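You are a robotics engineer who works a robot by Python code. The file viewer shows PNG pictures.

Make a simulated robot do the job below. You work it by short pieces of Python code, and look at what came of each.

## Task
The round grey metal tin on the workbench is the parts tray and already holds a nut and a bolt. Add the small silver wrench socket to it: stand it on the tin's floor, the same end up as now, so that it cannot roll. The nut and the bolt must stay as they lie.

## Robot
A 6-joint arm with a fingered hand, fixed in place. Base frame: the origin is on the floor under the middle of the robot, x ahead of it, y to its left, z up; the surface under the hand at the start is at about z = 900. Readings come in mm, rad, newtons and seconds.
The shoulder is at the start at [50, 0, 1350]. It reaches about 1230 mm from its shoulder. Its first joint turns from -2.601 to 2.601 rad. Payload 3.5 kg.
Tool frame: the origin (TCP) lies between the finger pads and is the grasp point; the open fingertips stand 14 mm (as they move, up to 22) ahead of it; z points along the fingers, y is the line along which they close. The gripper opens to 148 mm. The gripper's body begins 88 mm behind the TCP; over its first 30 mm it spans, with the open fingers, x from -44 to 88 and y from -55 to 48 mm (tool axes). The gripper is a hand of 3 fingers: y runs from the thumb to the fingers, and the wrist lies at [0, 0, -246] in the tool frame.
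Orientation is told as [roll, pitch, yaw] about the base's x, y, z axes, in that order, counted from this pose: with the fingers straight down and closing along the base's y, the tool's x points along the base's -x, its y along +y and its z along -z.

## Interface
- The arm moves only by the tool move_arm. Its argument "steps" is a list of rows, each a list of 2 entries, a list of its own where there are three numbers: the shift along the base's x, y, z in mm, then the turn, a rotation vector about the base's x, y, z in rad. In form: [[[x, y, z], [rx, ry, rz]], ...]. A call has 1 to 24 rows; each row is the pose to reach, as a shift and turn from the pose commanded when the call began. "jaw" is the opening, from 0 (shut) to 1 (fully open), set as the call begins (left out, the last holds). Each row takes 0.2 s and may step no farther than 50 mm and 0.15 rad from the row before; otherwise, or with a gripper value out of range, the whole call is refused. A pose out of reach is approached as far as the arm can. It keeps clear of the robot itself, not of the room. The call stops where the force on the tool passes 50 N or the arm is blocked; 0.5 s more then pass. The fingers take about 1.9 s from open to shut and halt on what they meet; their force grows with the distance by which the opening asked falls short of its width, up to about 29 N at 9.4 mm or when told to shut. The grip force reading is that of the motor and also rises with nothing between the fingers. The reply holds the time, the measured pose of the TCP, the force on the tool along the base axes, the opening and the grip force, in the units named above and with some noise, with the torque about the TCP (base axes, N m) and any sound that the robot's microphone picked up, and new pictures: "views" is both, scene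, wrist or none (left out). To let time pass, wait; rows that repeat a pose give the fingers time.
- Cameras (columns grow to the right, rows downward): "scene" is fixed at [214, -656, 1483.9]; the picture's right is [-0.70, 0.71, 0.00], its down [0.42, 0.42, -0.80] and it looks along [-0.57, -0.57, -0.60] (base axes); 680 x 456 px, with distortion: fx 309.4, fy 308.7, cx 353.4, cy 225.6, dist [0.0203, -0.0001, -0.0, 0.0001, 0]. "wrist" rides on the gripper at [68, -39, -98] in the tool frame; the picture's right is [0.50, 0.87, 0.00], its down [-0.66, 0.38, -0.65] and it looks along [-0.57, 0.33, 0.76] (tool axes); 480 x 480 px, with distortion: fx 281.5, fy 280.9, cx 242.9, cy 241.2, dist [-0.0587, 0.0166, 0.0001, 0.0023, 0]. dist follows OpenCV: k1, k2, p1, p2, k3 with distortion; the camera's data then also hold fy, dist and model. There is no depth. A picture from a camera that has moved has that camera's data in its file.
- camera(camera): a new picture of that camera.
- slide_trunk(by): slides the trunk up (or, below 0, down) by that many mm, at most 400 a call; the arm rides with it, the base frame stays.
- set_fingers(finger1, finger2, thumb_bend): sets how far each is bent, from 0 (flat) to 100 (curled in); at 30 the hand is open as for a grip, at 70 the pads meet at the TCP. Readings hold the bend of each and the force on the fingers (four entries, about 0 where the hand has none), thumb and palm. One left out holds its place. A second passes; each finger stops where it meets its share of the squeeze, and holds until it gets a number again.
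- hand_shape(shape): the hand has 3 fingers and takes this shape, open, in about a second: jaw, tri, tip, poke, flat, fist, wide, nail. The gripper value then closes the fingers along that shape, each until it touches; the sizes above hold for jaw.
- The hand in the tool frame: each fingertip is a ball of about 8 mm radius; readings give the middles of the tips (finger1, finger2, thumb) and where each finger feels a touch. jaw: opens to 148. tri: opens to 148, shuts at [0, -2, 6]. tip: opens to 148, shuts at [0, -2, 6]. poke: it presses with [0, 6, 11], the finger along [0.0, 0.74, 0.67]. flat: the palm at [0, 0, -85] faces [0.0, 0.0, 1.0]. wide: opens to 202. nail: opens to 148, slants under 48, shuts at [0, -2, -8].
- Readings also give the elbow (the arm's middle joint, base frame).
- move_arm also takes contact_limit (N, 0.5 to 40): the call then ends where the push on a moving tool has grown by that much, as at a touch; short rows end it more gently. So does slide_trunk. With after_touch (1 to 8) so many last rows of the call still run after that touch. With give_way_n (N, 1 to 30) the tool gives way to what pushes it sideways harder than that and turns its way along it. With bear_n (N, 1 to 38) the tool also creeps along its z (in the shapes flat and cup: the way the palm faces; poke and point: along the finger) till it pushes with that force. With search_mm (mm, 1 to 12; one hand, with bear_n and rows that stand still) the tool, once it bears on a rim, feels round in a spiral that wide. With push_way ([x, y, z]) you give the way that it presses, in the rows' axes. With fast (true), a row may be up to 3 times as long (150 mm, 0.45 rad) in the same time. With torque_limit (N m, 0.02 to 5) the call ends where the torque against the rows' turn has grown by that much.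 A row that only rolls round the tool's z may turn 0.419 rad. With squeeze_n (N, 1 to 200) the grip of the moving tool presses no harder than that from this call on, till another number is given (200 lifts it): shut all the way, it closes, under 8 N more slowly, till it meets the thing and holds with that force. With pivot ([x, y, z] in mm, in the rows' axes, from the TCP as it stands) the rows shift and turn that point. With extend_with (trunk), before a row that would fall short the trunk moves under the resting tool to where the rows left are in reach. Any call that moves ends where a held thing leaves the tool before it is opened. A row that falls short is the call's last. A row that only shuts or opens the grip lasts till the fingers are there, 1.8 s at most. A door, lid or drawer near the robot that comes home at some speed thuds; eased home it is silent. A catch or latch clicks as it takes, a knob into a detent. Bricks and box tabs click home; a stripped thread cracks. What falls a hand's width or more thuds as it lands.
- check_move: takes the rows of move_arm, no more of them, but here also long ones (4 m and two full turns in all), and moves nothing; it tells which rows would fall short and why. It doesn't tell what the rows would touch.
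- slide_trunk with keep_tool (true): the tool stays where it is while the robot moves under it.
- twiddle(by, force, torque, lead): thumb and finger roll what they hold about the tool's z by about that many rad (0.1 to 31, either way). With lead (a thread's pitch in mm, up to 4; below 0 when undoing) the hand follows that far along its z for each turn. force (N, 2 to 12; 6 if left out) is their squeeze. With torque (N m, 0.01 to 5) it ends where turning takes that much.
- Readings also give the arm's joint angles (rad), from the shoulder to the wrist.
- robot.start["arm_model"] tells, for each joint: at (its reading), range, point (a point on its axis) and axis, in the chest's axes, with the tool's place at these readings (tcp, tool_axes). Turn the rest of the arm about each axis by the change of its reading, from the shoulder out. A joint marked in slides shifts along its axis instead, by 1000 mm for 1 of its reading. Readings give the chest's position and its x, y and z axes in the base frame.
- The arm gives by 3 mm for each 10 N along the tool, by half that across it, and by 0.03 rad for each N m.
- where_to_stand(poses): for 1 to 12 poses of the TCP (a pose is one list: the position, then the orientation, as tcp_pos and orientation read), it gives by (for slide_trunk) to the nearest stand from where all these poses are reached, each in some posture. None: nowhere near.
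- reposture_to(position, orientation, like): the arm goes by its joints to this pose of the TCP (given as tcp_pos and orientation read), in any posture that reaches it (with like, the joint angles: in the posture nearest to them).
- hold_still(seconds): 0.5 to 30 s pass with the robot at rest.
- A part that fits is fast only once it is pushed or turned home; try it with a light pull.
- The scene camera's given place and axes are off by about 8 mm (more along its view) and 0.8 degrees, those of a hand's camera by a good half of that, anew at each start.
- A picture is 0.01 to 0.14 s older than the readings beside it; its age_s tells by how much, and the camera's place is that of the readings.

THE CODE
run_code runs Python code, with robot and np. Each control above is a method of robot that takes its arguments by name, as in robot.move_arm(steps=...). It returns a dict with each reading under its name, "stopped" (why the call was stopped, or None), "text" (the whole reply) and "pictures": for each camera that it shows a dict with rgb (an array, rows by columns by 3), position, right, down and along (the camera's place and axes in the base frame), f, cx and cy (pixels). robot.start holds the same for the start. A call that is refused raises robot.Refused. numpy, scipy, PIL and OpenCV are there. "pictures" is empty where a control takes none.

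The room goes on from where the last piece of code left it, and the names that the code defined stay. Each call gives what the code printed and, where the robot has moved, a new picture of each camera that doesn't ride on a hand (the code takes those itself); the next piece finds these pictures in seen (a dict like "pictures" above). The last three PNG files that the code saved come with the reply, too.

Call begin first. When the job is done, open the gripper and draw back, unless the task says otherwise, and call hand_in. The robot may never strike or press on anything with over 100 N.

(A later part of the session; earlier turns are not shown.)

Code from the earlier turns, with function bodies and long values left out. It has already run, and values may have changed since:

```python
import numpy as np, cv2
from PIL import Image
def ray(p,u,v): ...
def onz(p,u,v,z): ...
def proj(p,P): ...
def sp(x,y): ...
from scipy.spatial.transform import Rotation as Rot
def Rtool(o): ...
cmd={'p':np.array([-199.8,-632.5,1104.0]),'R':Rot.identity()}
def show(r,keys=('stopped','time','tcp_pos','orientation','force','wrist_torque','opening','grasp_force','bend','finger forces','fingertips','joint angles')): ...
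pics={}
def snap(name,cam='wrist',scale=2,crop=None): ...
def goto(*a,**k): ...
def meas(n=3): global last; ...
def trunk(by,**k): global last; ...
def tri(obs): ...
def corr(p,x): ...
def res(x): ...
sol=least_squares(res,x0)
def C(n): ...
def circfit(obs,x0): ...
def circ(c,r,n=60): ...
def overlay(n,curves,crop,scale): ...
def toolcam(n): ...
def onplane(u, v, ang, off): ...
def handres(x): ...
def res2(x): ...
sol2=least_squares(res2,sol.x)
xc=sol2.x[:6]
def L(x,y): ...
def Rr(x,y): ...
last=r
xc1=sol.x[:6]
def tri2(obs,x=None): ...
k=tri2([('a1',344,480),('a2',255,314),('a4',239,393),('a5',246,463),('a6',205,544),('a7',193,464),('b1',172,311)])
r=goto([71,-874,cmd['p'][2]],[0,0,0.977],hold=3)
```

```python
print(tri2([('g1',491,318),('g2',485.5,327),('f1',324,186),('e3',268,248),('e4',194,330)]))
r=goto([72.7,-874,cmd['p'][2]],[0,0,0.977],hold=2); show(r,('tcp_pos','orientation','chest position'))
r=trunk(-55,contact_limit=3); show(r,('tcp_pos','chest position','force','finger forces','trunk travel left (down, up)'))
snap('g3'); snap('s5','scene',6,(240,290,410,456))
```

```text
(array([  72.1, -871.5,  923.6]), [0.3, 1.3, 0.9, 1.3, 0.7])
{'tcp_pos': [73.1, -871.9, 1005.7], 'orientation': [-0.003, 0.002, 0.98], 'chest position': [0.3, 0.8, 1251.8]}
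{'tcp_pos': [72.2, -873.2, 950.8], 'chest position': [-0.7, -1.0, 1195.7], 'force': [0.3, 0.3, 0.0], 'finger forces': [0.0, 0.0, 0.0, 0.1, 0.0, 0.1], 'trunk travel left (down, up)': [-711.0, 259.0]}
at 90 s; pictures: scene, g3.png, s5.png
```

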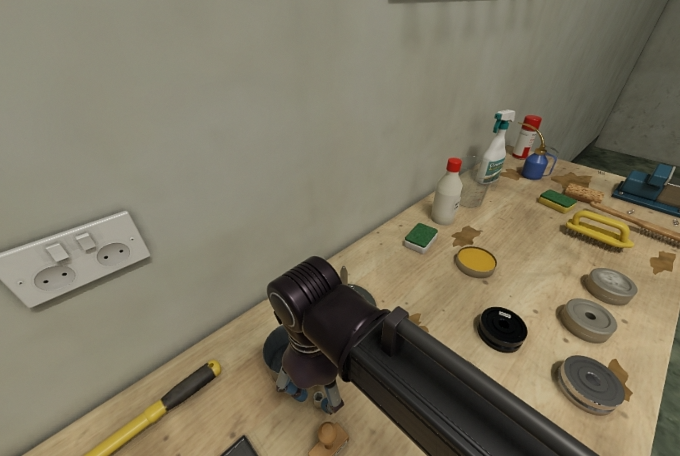

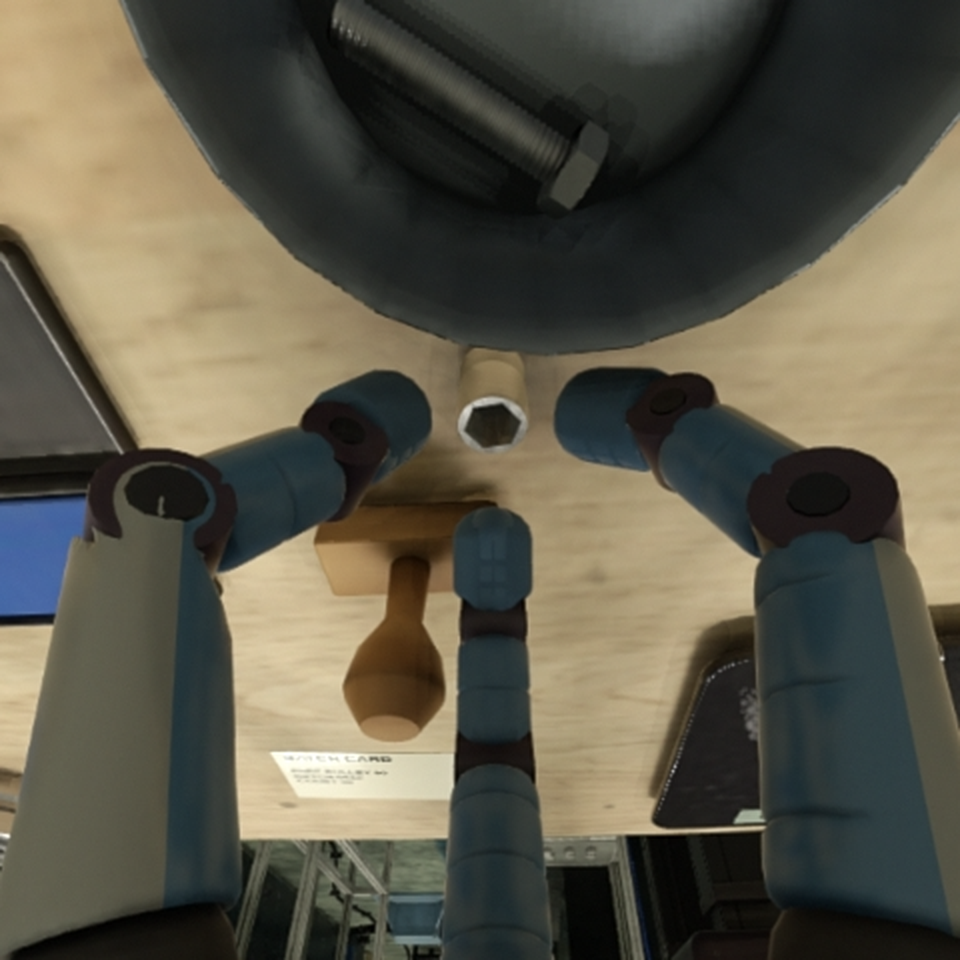

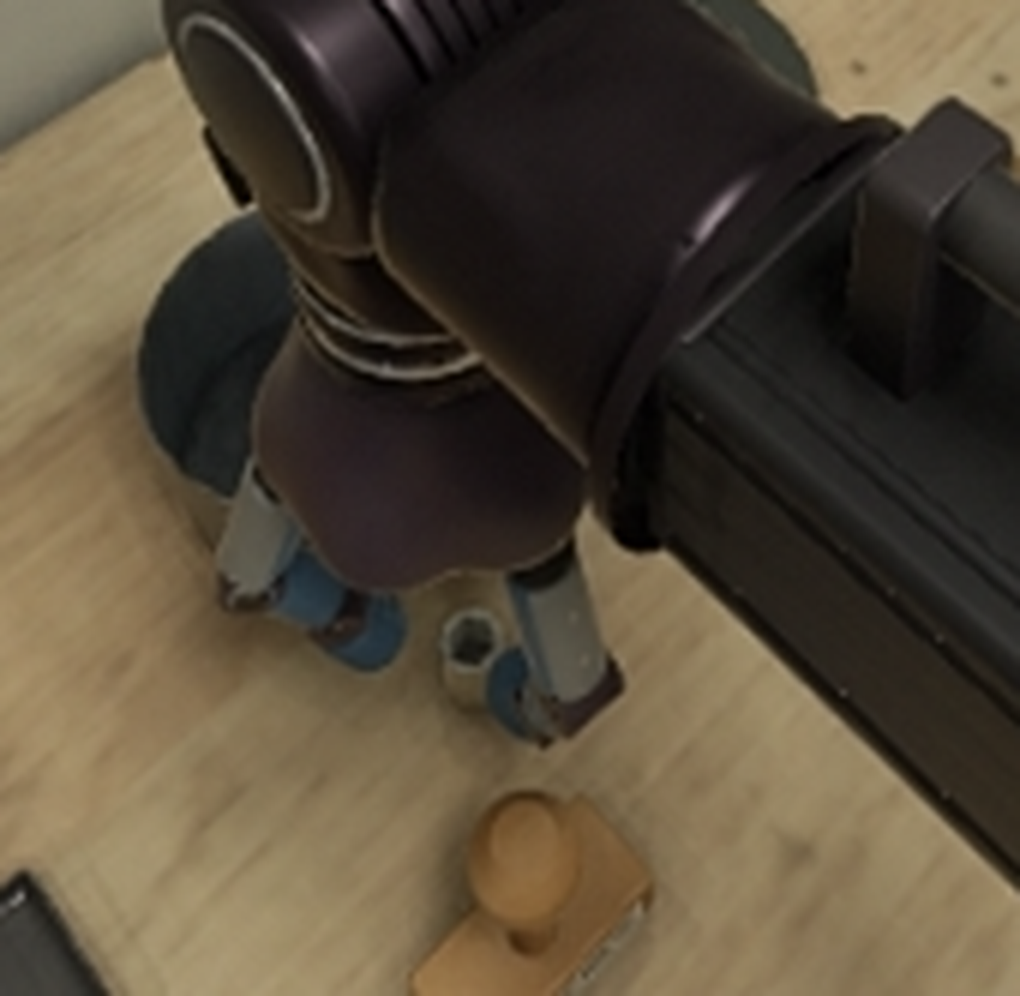

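```python
r=trunk(-21,contact_limit=1.5); show(r,('stopped','tcp_pos','chest position','force','finger forces','trunk travel left (down, up)'))
r=robot.hold_still(seconds=0.5); last=r; show(r,('tcp_pos','chest position','mean force','finger forces'))
snap('g4'); snap('g4z','wrist',6,(166,150,326,310))
print(tri2([('g1',491,318),('g2',485.5,327),('f1',324,186),('g3',493,424)]))
```

```text
{'stopped': None, 'tcp_pos': [72.7, -873.1, 930.5], 'chest position': [1.4, -0.4, 1176.1], 'force': [0.8, -0.6, 0.4], 'finger forces': [0.0, 0.0, 0.1, 0.0, 0.1, 0.0], 'trunk travel left (down, up)': [-690.0, 280.0]}
{'tcp_pos': [73.0, -873.6, 929.2], 'chest position': [1.4, -0.4, 1175.6], 'mean force': [-0.01, 0.36, -0.42], 'finger forces': [0.0, 0.0, 0.0, 0.0, 0.0, 0.0]}
(array([  72.4, -871.4,  924.6]), [0.1, 1.0, 1.3, 0.6])
at 93 s; pictures: scene, g4.png, g4z.png
```

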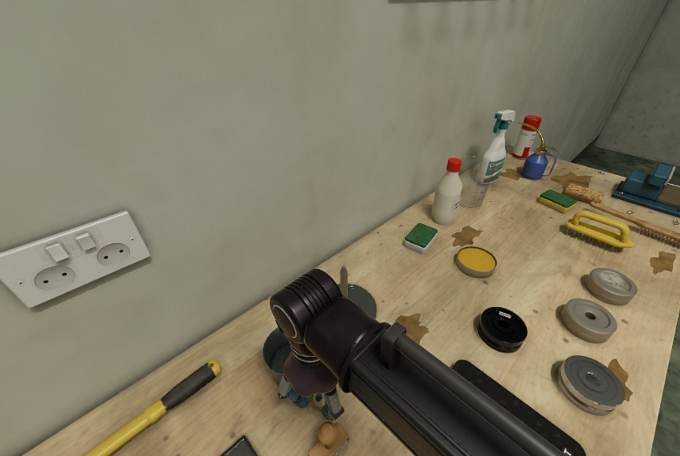

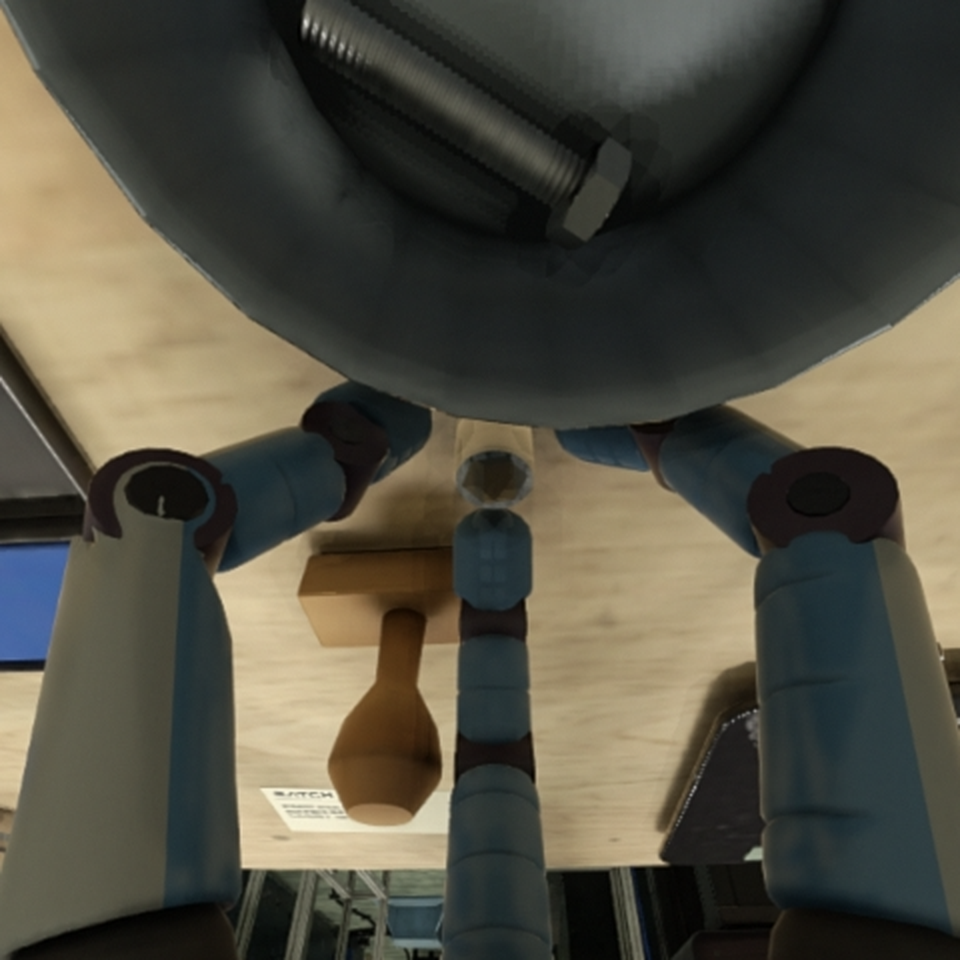

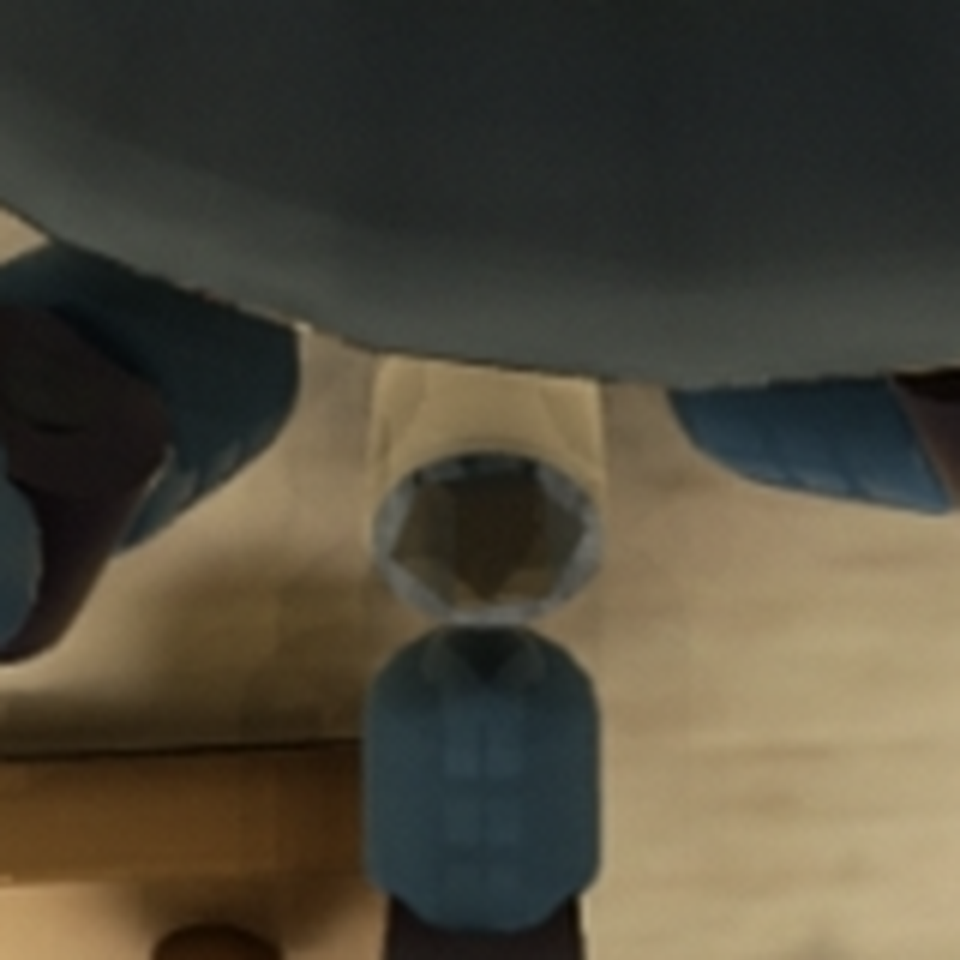

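```python
r=goto([72.5,-873,cmd['p'][2]],hold=1); show(r,('tcp_pos','orientation'))
r=goto(jaw=0.155,hold=4); show(r,('opening','fingertips','finger forces'))
snap('g5z','wrist',6,(166,150,326,310))
r=goto(jaw=0.0,squeeze_n=6,hold=8); print(r['text'])
snap('g6z','wrist',6,(166,150,326,310))
```

```text
{'tcp_pos': [72.2, -871.6, 929.6], 'orientation': [-0.003, 0.002, 0.98]}
{'opening': 21.6, 'fingertips': [[17.4, 11.1, 5.9], [-17.2, 9.7, 5.1], [0.1, -20.3, 5.3]], 'finger forces': [0.0, 0.1, 0.0, 0.0, 0.0, 0.1]}
time: 97.3
tcp_pos: [72.1, -872.0, 929.6]
orientation: [-0.003, 0.002, 0.98]
force: [-0.1, -0.7, 0.1]
mean force: [-0.01, 0.05, 0.09]
wrist_torque: [-0.04, 0.03, -0.03]
opening: 13.5
grasp_force: 6.3
shape: tri
bend: [66.0, 67.0, 67.0]
finger forces: [5.6, 5.6, 0.1, 0.0, 5.5, 0.0]
fingertips: [[13.3, 7.9, 4.9], [-12.3, 7.2, 6.0], [-0.2, -13.0, 5.9]]
touch: [[7.8, 4.8, 5.5], [-8.4, 4.3, 6.8], [-0.5, -6.8, 6.1]]
joint angles: [1.546, 0.0, 0.209, 0.223, 0.002, -1.567, 2.189]
elbow: [68.6, -769.6, 1174.0]
joints allow a turn about the tool's z of: [0.698, -5.061]
trunk travel left (down, up): [-690.0, 280.0]
chest position: [1.4, -0.4, 1175.6]
chest axes: [[1.0, 0.0, 0.0001], [0.0, 1.0, 0.0001], [-0.0001, -0.0001, 1.0]]
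at 97 s; pictures: scene, g5z.png, g6z.png
```

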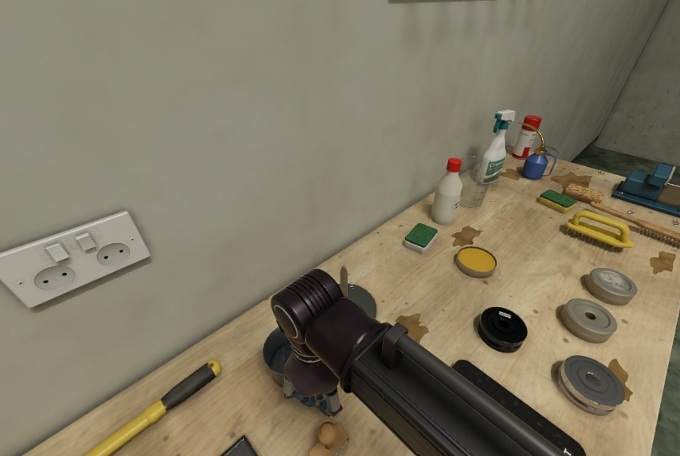

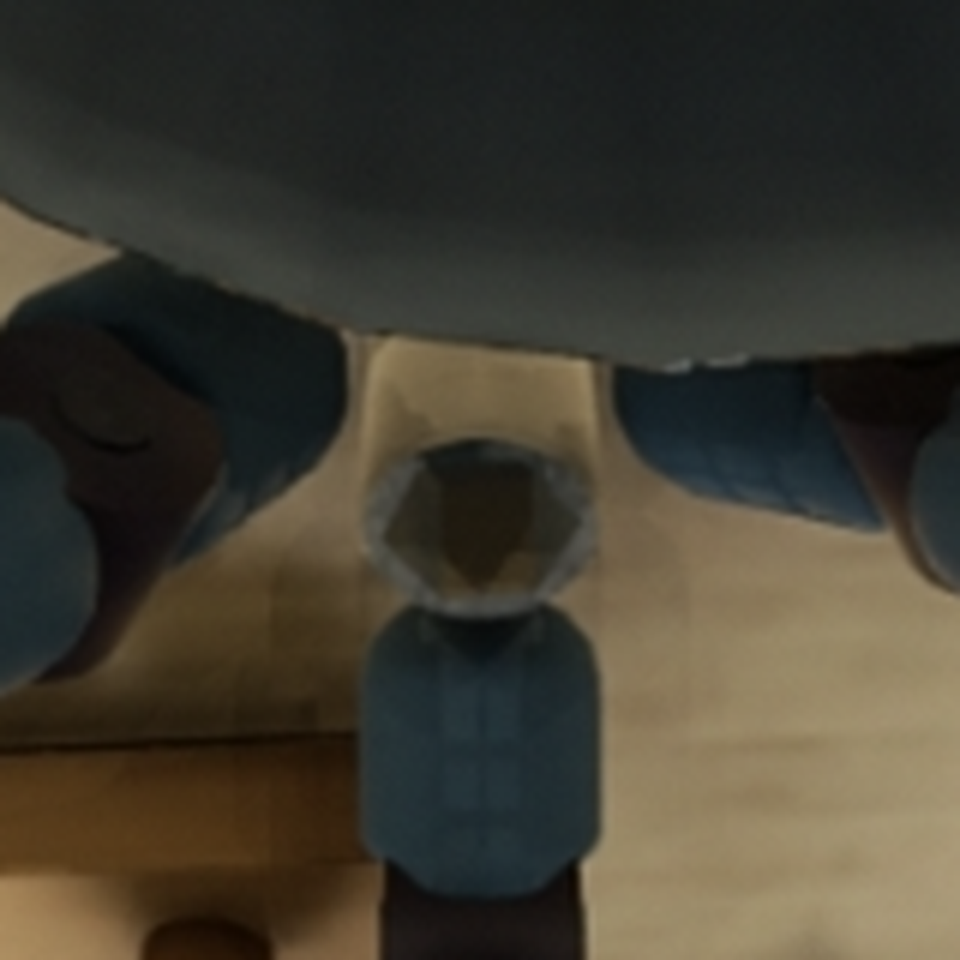

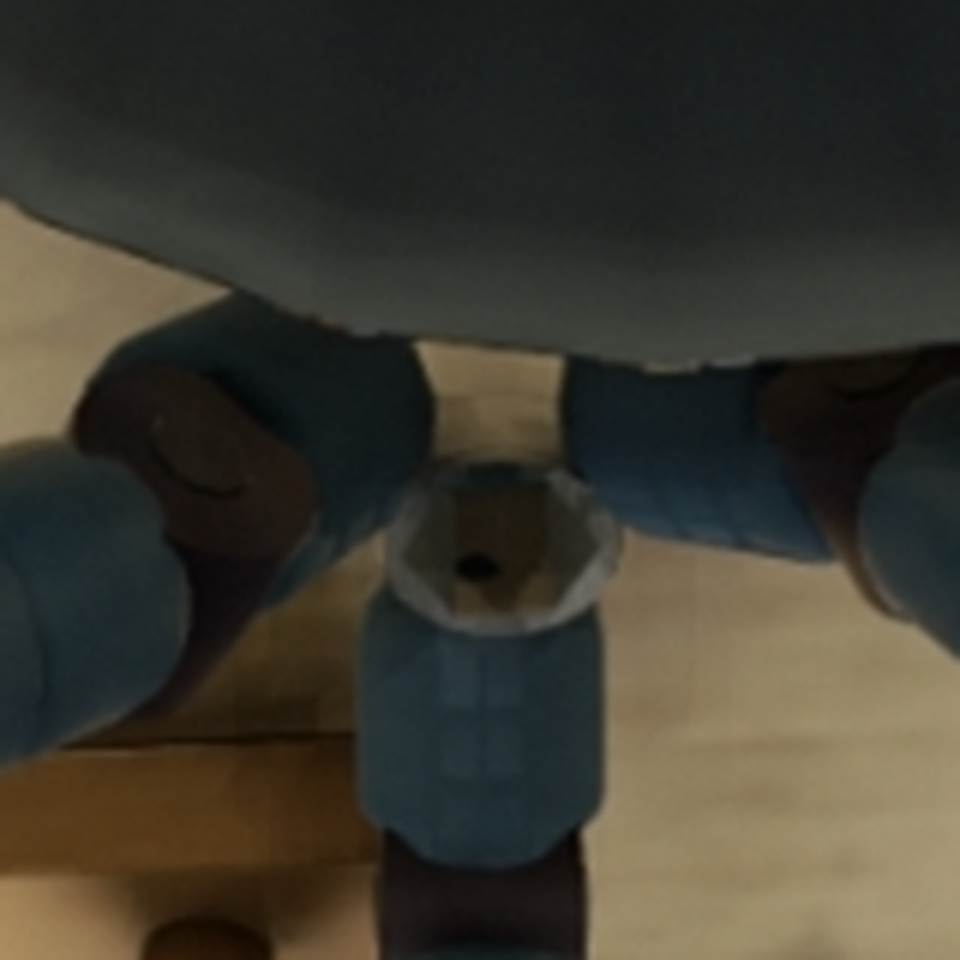

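```python
r=trunk(8); show(r,('stopped','tcp_pos','force','finger forces','opening'))
r=trunk(62); show(r,('stopped','tcp_pos','force','finger forces','opening','touch','trunk travel left (down, up)'))
snap('h1'); snap('h1z','wrist',8,(186,150,306,270)); snap('s6','scene',8,(250,320,370,440))
```

```text
{'stopped': None, 'tcp_pos': [72.6, -872.3, 937.5], 'force': [-0.4, -0.2, 0.2], 'finger forces': [5.7, 5.7, 0.0, 0.0, 5.4, 0.0], 'opening': 13.5}
{'stopped': None, 'tcp_pos': [71.5, -872.7, 998.5], 'force': [0.0, -0.2, 0.1], 'finger forces': [5.7, 5.7, 0.0, 0.0, 5.5, 0.1], 'opening': 13.5, 'touch': [[8.4, 5.9, 5.2], [-8.0, 4.0, 6.5], [-0.2, -7.4, 6.4]], 'trunk travel left (down, up)': [-760.0, 210.0]}
at 99 s; pictures: scene, h1.png, h1z.png, s6.png
```

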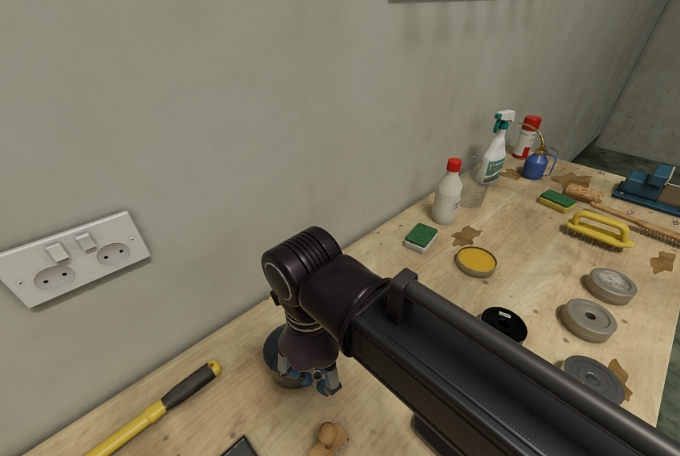

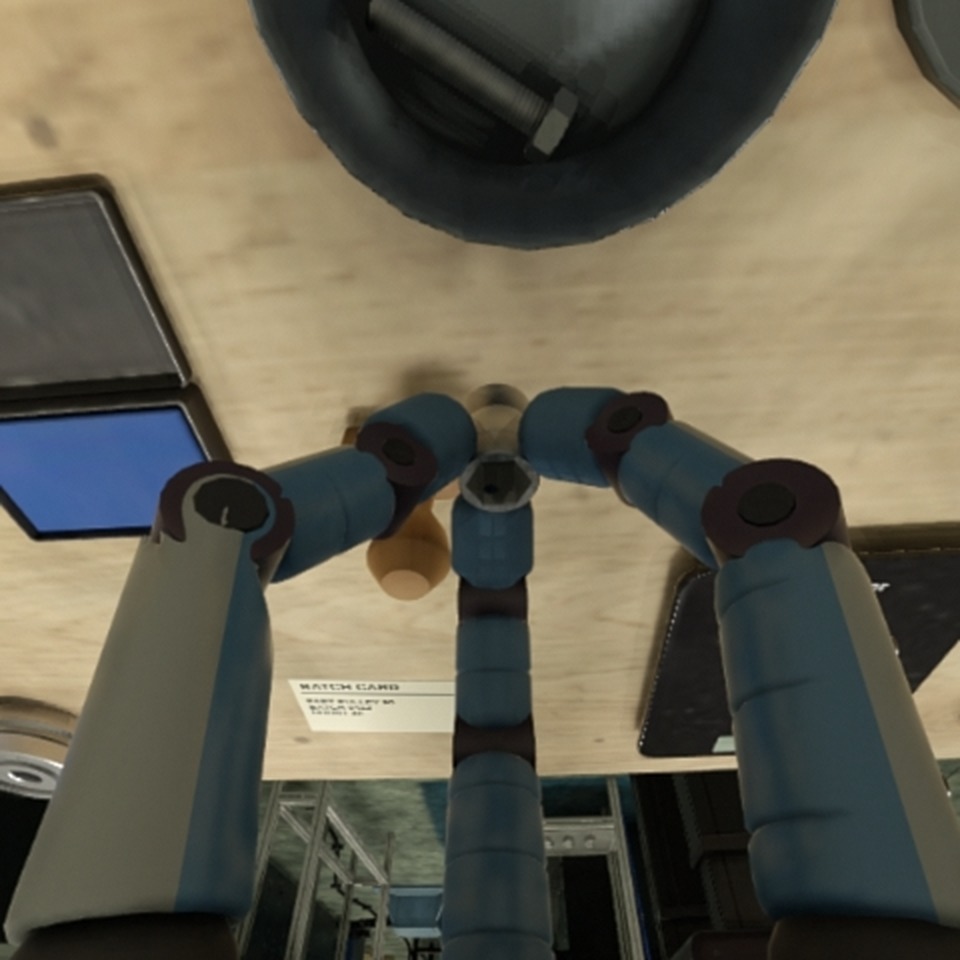

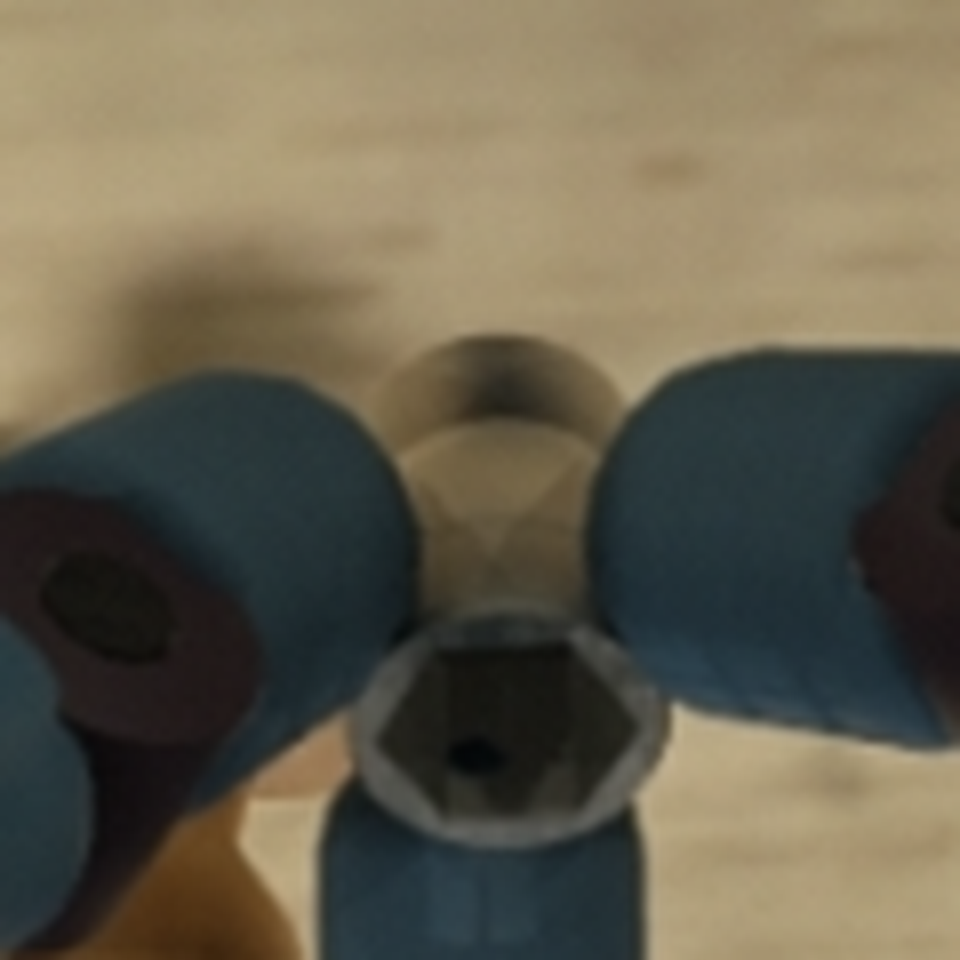

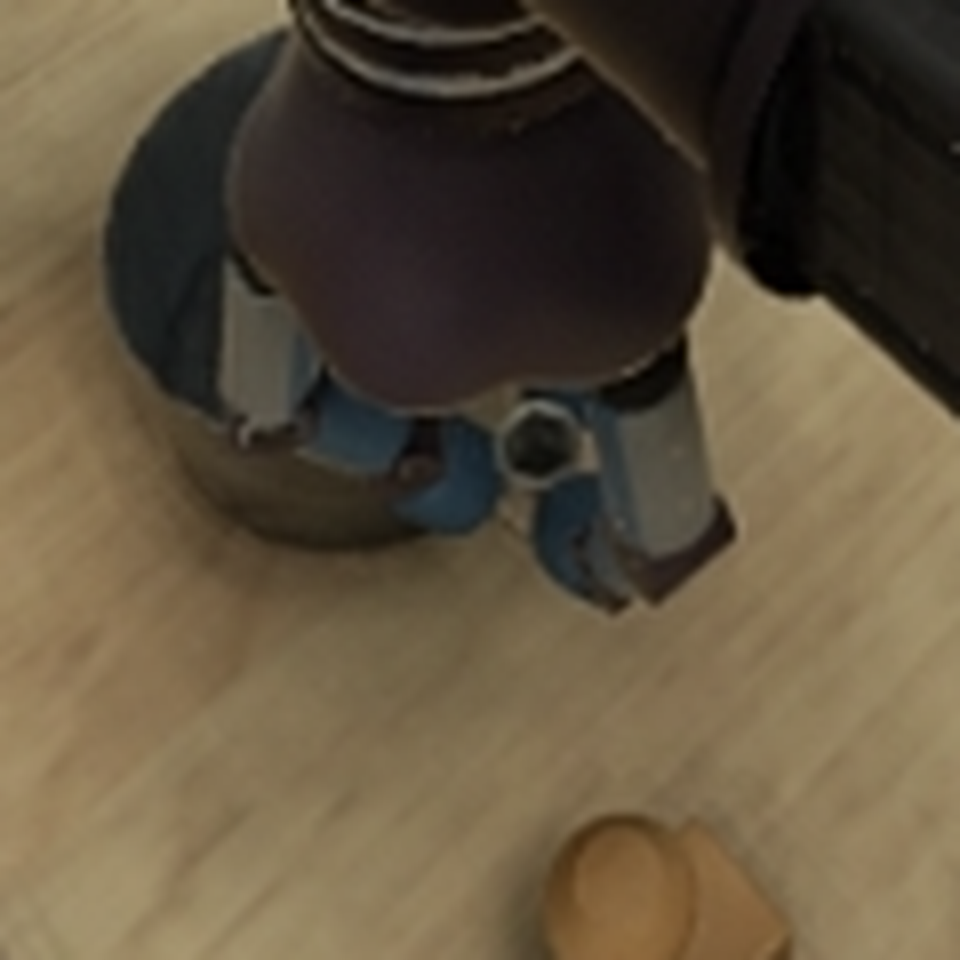

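```python
def topview(p,z,x0,x1,y0,y1,s=2):
    xs=np.arange(x0,x1,1/s); ys=np.arange(y0,y1,1/s); X,Y=np.meshgrid(xs,ys)
    uv=proj(p,np.stack([X.ravel(),Y.ravel(),np.full(X.size,z)],1)).reshape(*X.shape,2).astype(np.float32)
    return cv2.remap(p['rgb'],uv[...,0],uv[...,1],cv2.INTER_CUBIC)
ns=['a2','a4','a5','a6','a7','a8','a9','b1','f1','g1','g2','h1']
ims=[topview(C(n),899,-130,190,-1040,-720,1.1)[:350,:350] for n in ns]
Image.fromarray(np.vstack([np.hstack(ims[i:i+4]) for i in (0,4,8)])).save('o.png')
```

```text
at 99 s; pictures: o.png
```

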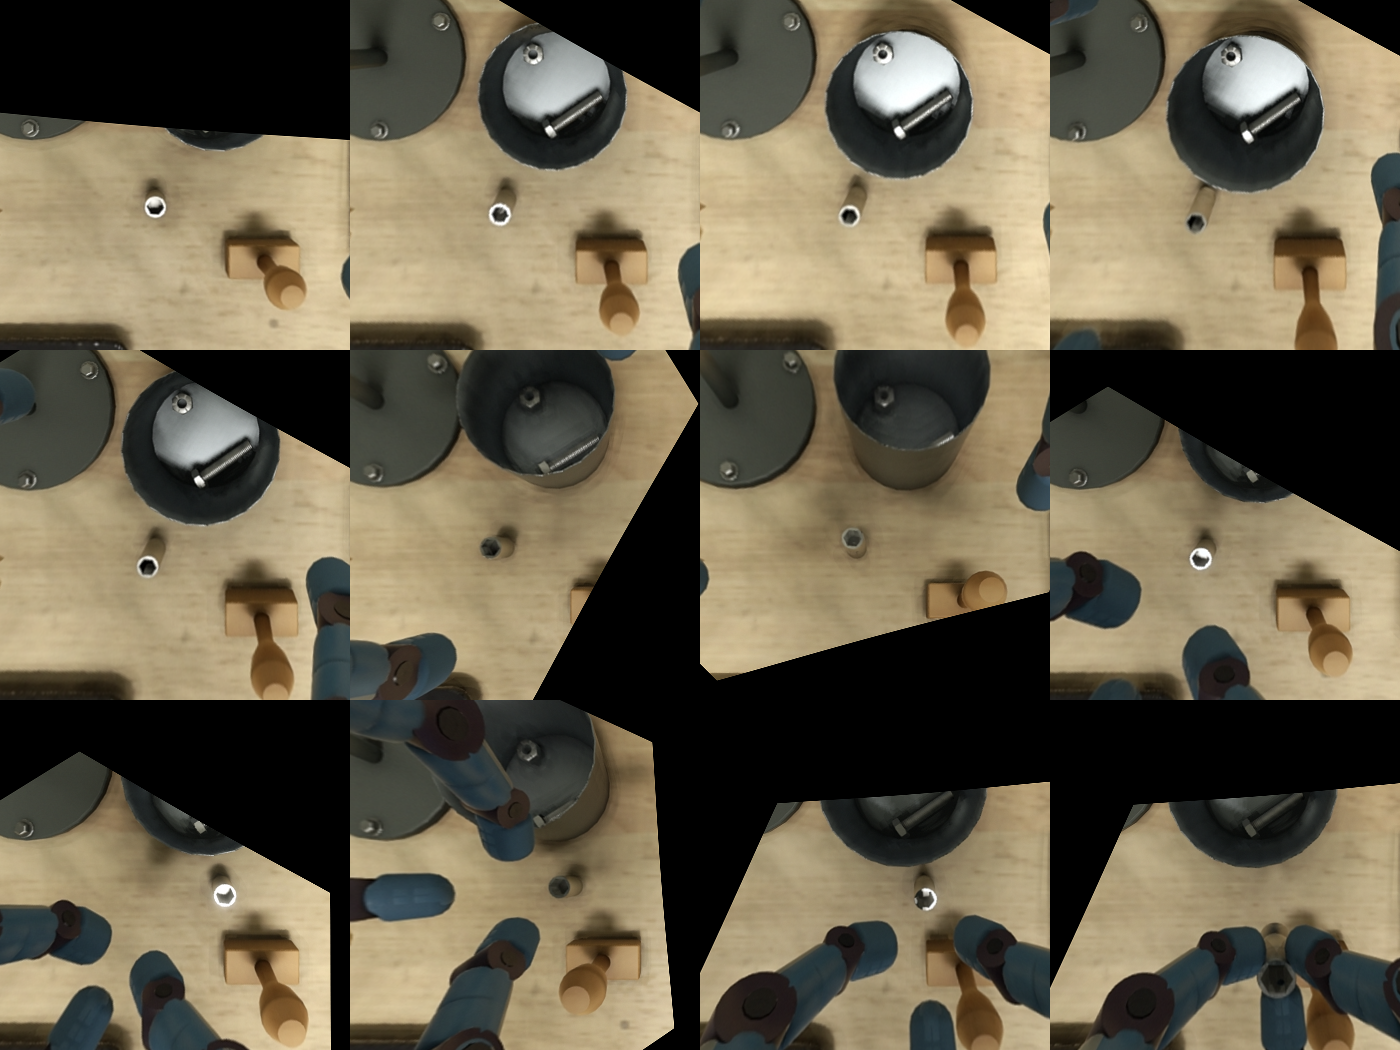

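```python
r=trunk(10)
r=goto([57,-964,cmd['p'][2]],step=12,hold=2); show(r,('tcp_pos','orientation','finger forces','opening'))
snap('i1')
r=goto(ori=[0,0,0.977+np.pi/2],hold=2); show(r,('tcp_pos','orientation','finger forces','opening'))
snap('i2')
r=goto(ori=[0,0,0.977+np.pi],hold=2); show(r,('tcp_pos','orientation','finger forces','opening'))
snap('i3')
```

```text
{'tcp_pos': [57.3, -963.3, 1009.2], 'orientation': [-0.003, 0.0, 0.98], 'finger forces': [5.6, 5.7, 0.1, 0.0, 5.5, 0.0], 'opening': 13.5}
{'tcp_pos': [57.5, -963.3, 1009.3], 'orientation': [-0.005, -0.001, 2.553], 'finger forces': [5.5, 5.4, 0.0, 0.1, 5.1, 0.0], 'opening': 13.5}
{'tcp_pos': [57.7, -962.8, 1009.3], 'orientation': [-0.002, 0.002, -2.166], 'finger forces': [5.0, 5.0, 0.0, 0.1, 4.8, 0.1], 'opening': 13.0}
at 110 s; pictures: scene, i1.png, i2.png, i3.png
```

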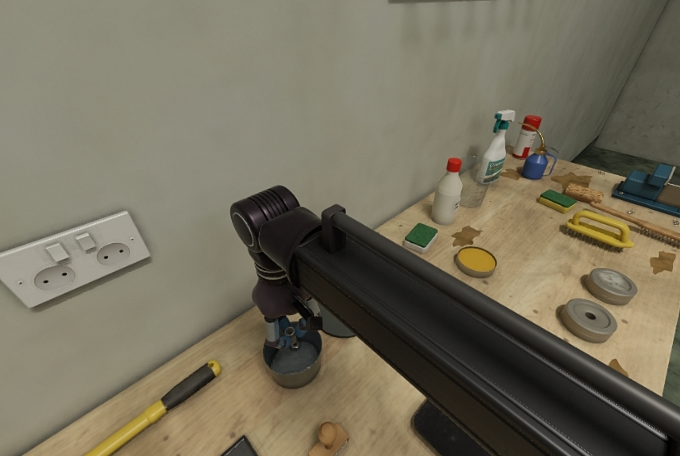

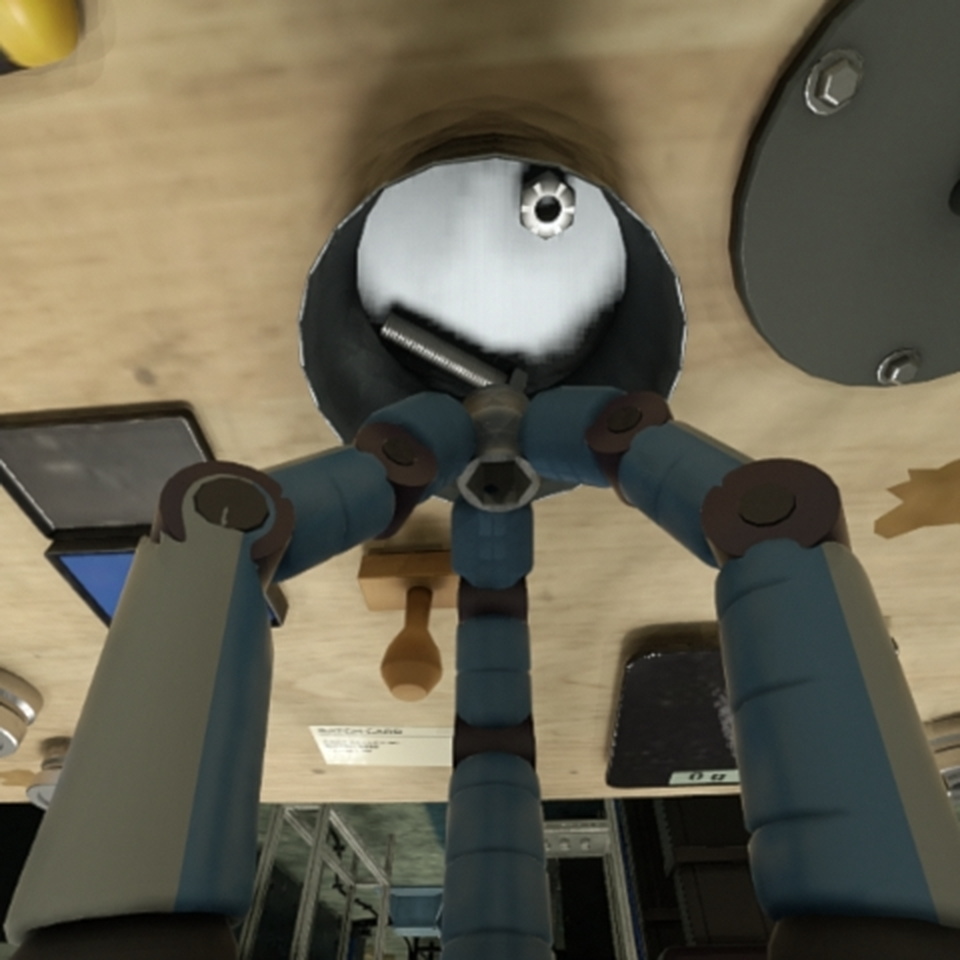

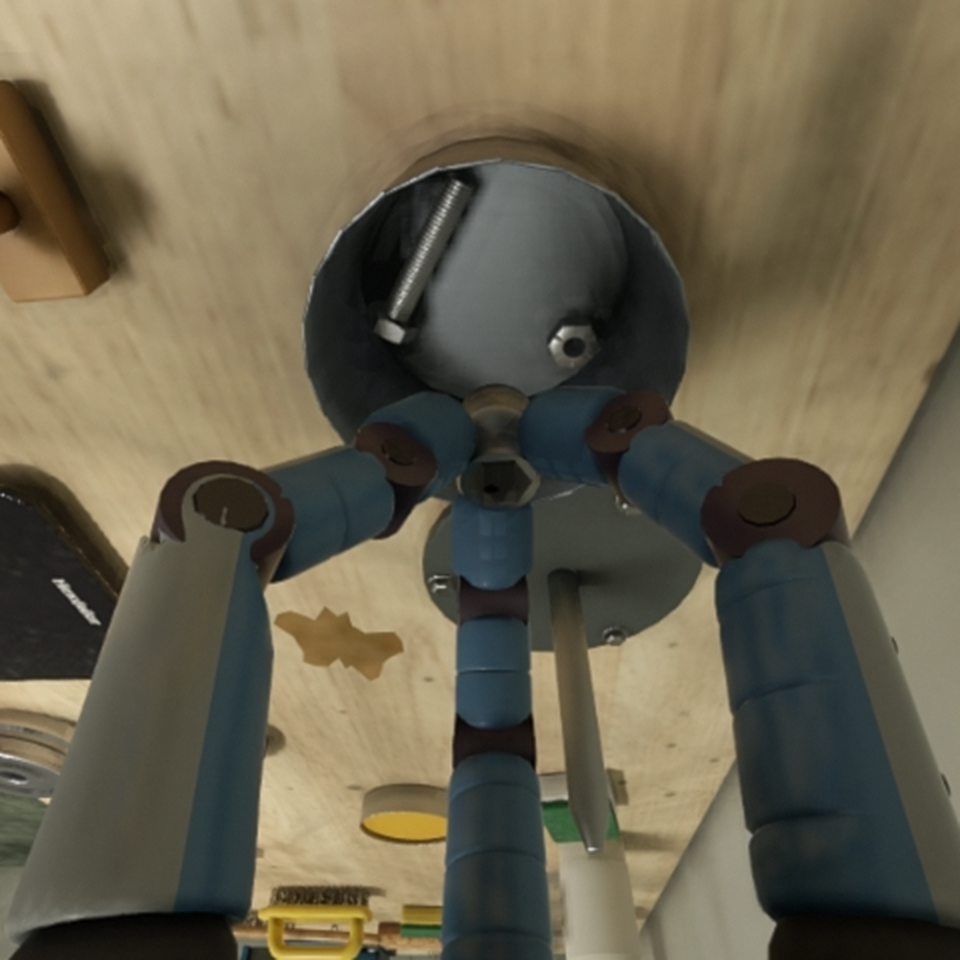

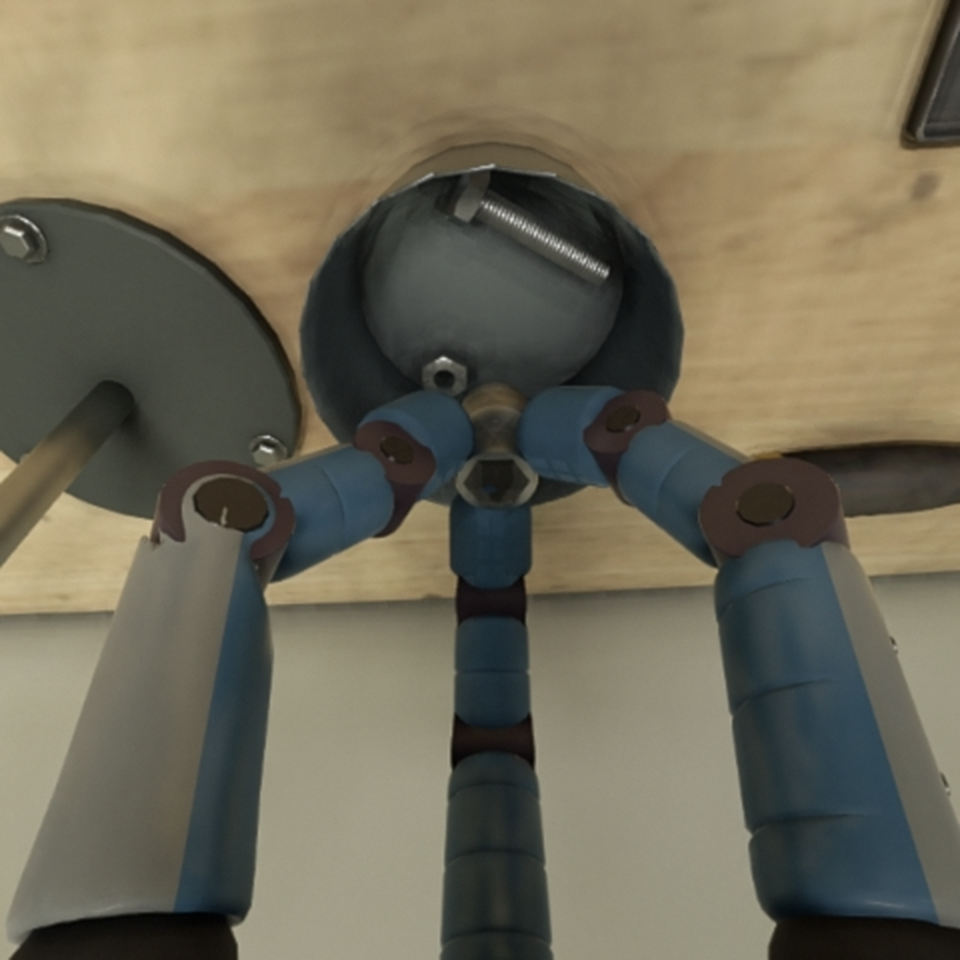

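```python
r=goto([57,-965.4,cmd['p'][2]],[0,0,0.977+np.pi/2],hold=0)
r=goto([57,-965.4,cmd['p'][2]],[0,0,0.977],hold=2); show(r,('tcp_pos','orientation','finger forces','opening','touch','fingertips'))
snap('i4')
rim2=[('i1',299,320),('i1',687,322),('i1',495,155),('i1',310,273),('i1',677,278),('i1',383,188),('i1',607,187),('i1',345,441),('i1',560,494),
('i2',304,325),('i2',690,330),('i2',500,159),('i2',385,191),('i2',614,192),('i2',349,444),('i2',565,495),
('i3',300,331),('i3',684,335),('i3',492,165),('i3',378,200),('i3',607,200),('i3',347,452),('i3',560,501),('i3',430,501)]
print(circfit(rim2,[57,-964,958,54]))
print('nut',tri2([('i1',547,208),('i2',574,347),('i3',444,378)]))
fl=[('i1',357,258),('i1',626,258),('i2',627,262),('i2',450,391),('i2',550,389),('i3',362,290),('i3',623,285),('i3',400,368),('i3',585,367)]
print('floor',circfit(fl,[57,-964,900,47]))
a=pics['h1']['rgb'][170:280,200:300];b=pics['i4']['rgb'][170:280,200:300]
Image.fromarray(np.hstack([a,b])).resize((1400,770),Image.BICUBIC).save('o.png')
```

```text
{'tcp_pos': [55.5, -964.2, 1010.9], 'orientation': [-0.008, -0.001, 0.977], 'finger forces': [5.4, 5.4, 0.0, 0.0, 5.4, 0.0], 'opening': 12.9, 'touch': [[8.2, 5.0, 4.8], [-8.4, 4.6, 6.1], [0.1, -7.5, 5.3]], 'fingertips': [[13.4, 7.8, 5.1], [-12.5, 7.5, 5.7], [0.6, -13.1, 5.4]]}
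(array([  57.5, -963.7,  957.5,   53.7]), array([ 0. ,  0.7, -0.4, -0.2,  0.1, -0.7,  0.1, -0.4,  0.9, -0.4,  0.5,
       -0. , -0.1,  0.5, -1.1,  0. , -0.1,  0.2,  0.3,  0.1,  0.2, -0.3,
        0.7, -0.6]))
nut (array([  37.5, -991.8,  908.9]), [0.2, 0.4, 0.2])
floor (array([  57.7, -964.3,  897.8,   48.1]), array([ 0.3,  0.9, -0.5, -0.4,  0.7, -0.6, -0.1, -0.5,  0.1]))
at 117 s; pictures: scene, i4.png, o.png
```

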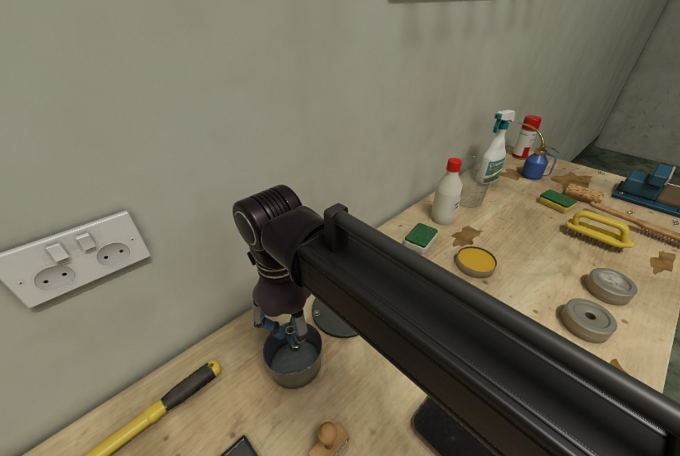

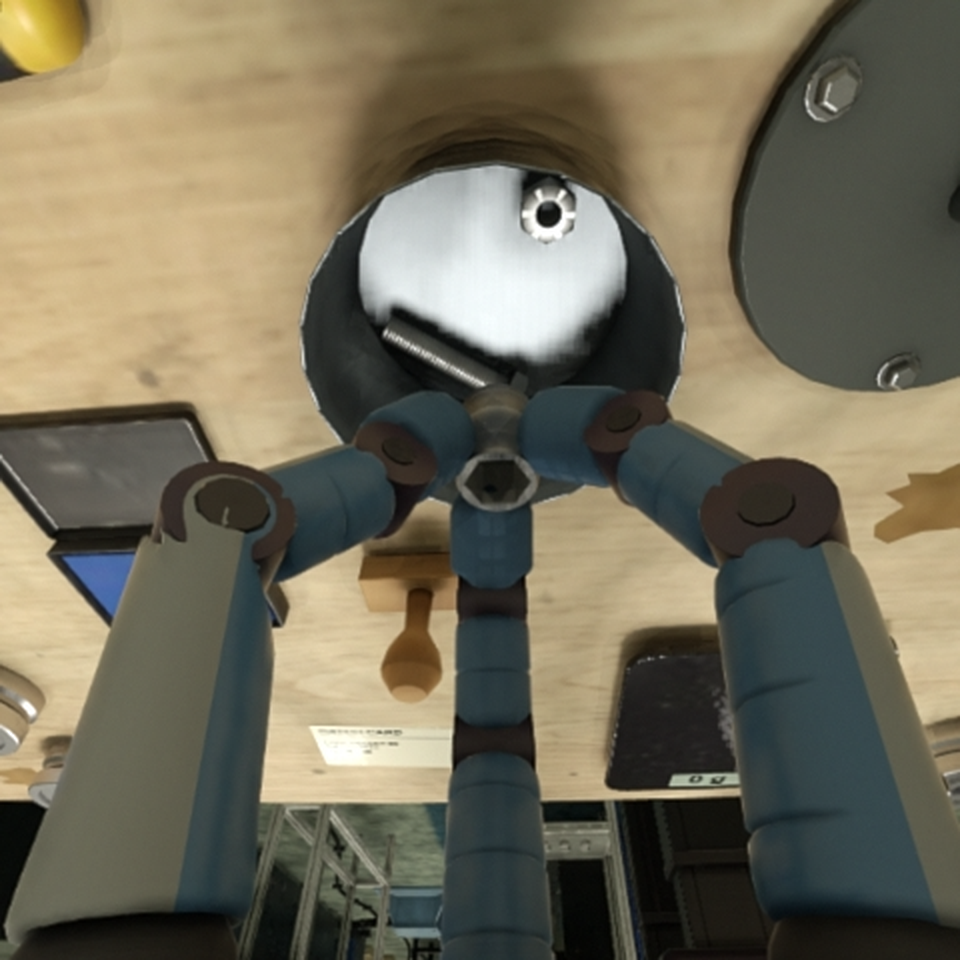

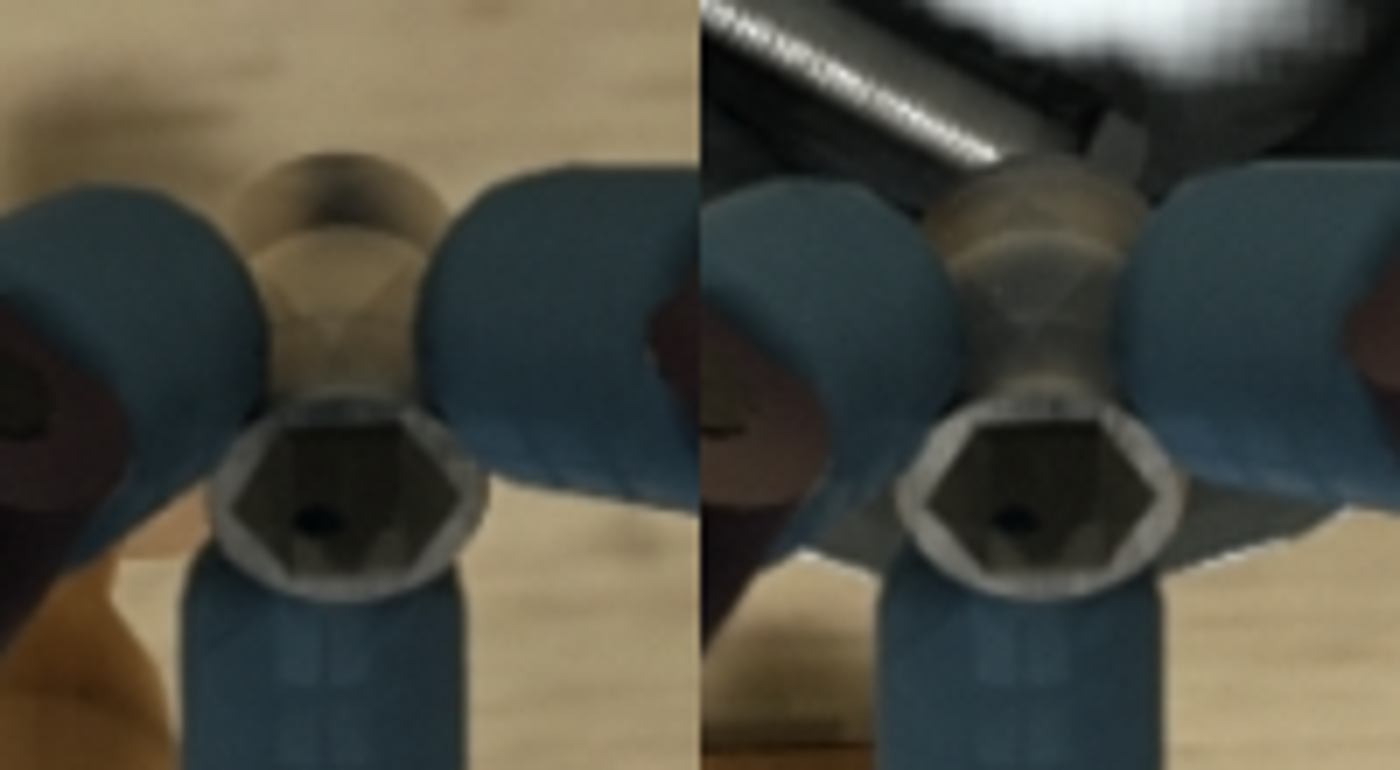

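```python
K=('stopped','tcp_pos','orientation','force','finger forces','touch','trunk travel left (down, up)')
r=trunk(-52,contact_limit=1.5); show(r,K)
snap('j1')
if not r['stopped']:
    r=trunk(-16,contact_limit=1.5); show(r,K)
    snap('j2'); snap('s7','scene',9,(240,295,350,400))
```

```text
{'stopped': None, 'tcp_pos': [56.8, -963.4, 956.6], 'orientation': [-0.008, -0.003, 0.979], 'force': [-0.1, 0.1, 0.4], 'finger forces': [5.5, 5.5, 0.0, 0.0, 5.4, 0.0], 'touch': [[7.7, 4.5, 5.1], [-8.7, 4.3, 5.8], [0.1, -8.1, 5.6]], 'trunk travel left (down, up)': [-718.0, 252.0]}
{'stopped': None, 'tcp_pos': [58.0, -964.2, 943.1], 'orientation': [-0.008, -0.003, 0.979], 'force': [0.3, -0.7, -1.6], 'finger forces': [5.4, 5.4, 0.0, 0.0, 5.5, 0.1], 'touch': [[8.1, 4.8, 4.5], [-8.2, 4.0, 6.4], [-0.3, -8.1, 5.7]], 'trunk travel left (down, up)': [-702.0, 268.0]}
at 123 s; pictures: scene, j1.png, j2.png, s7.png
```

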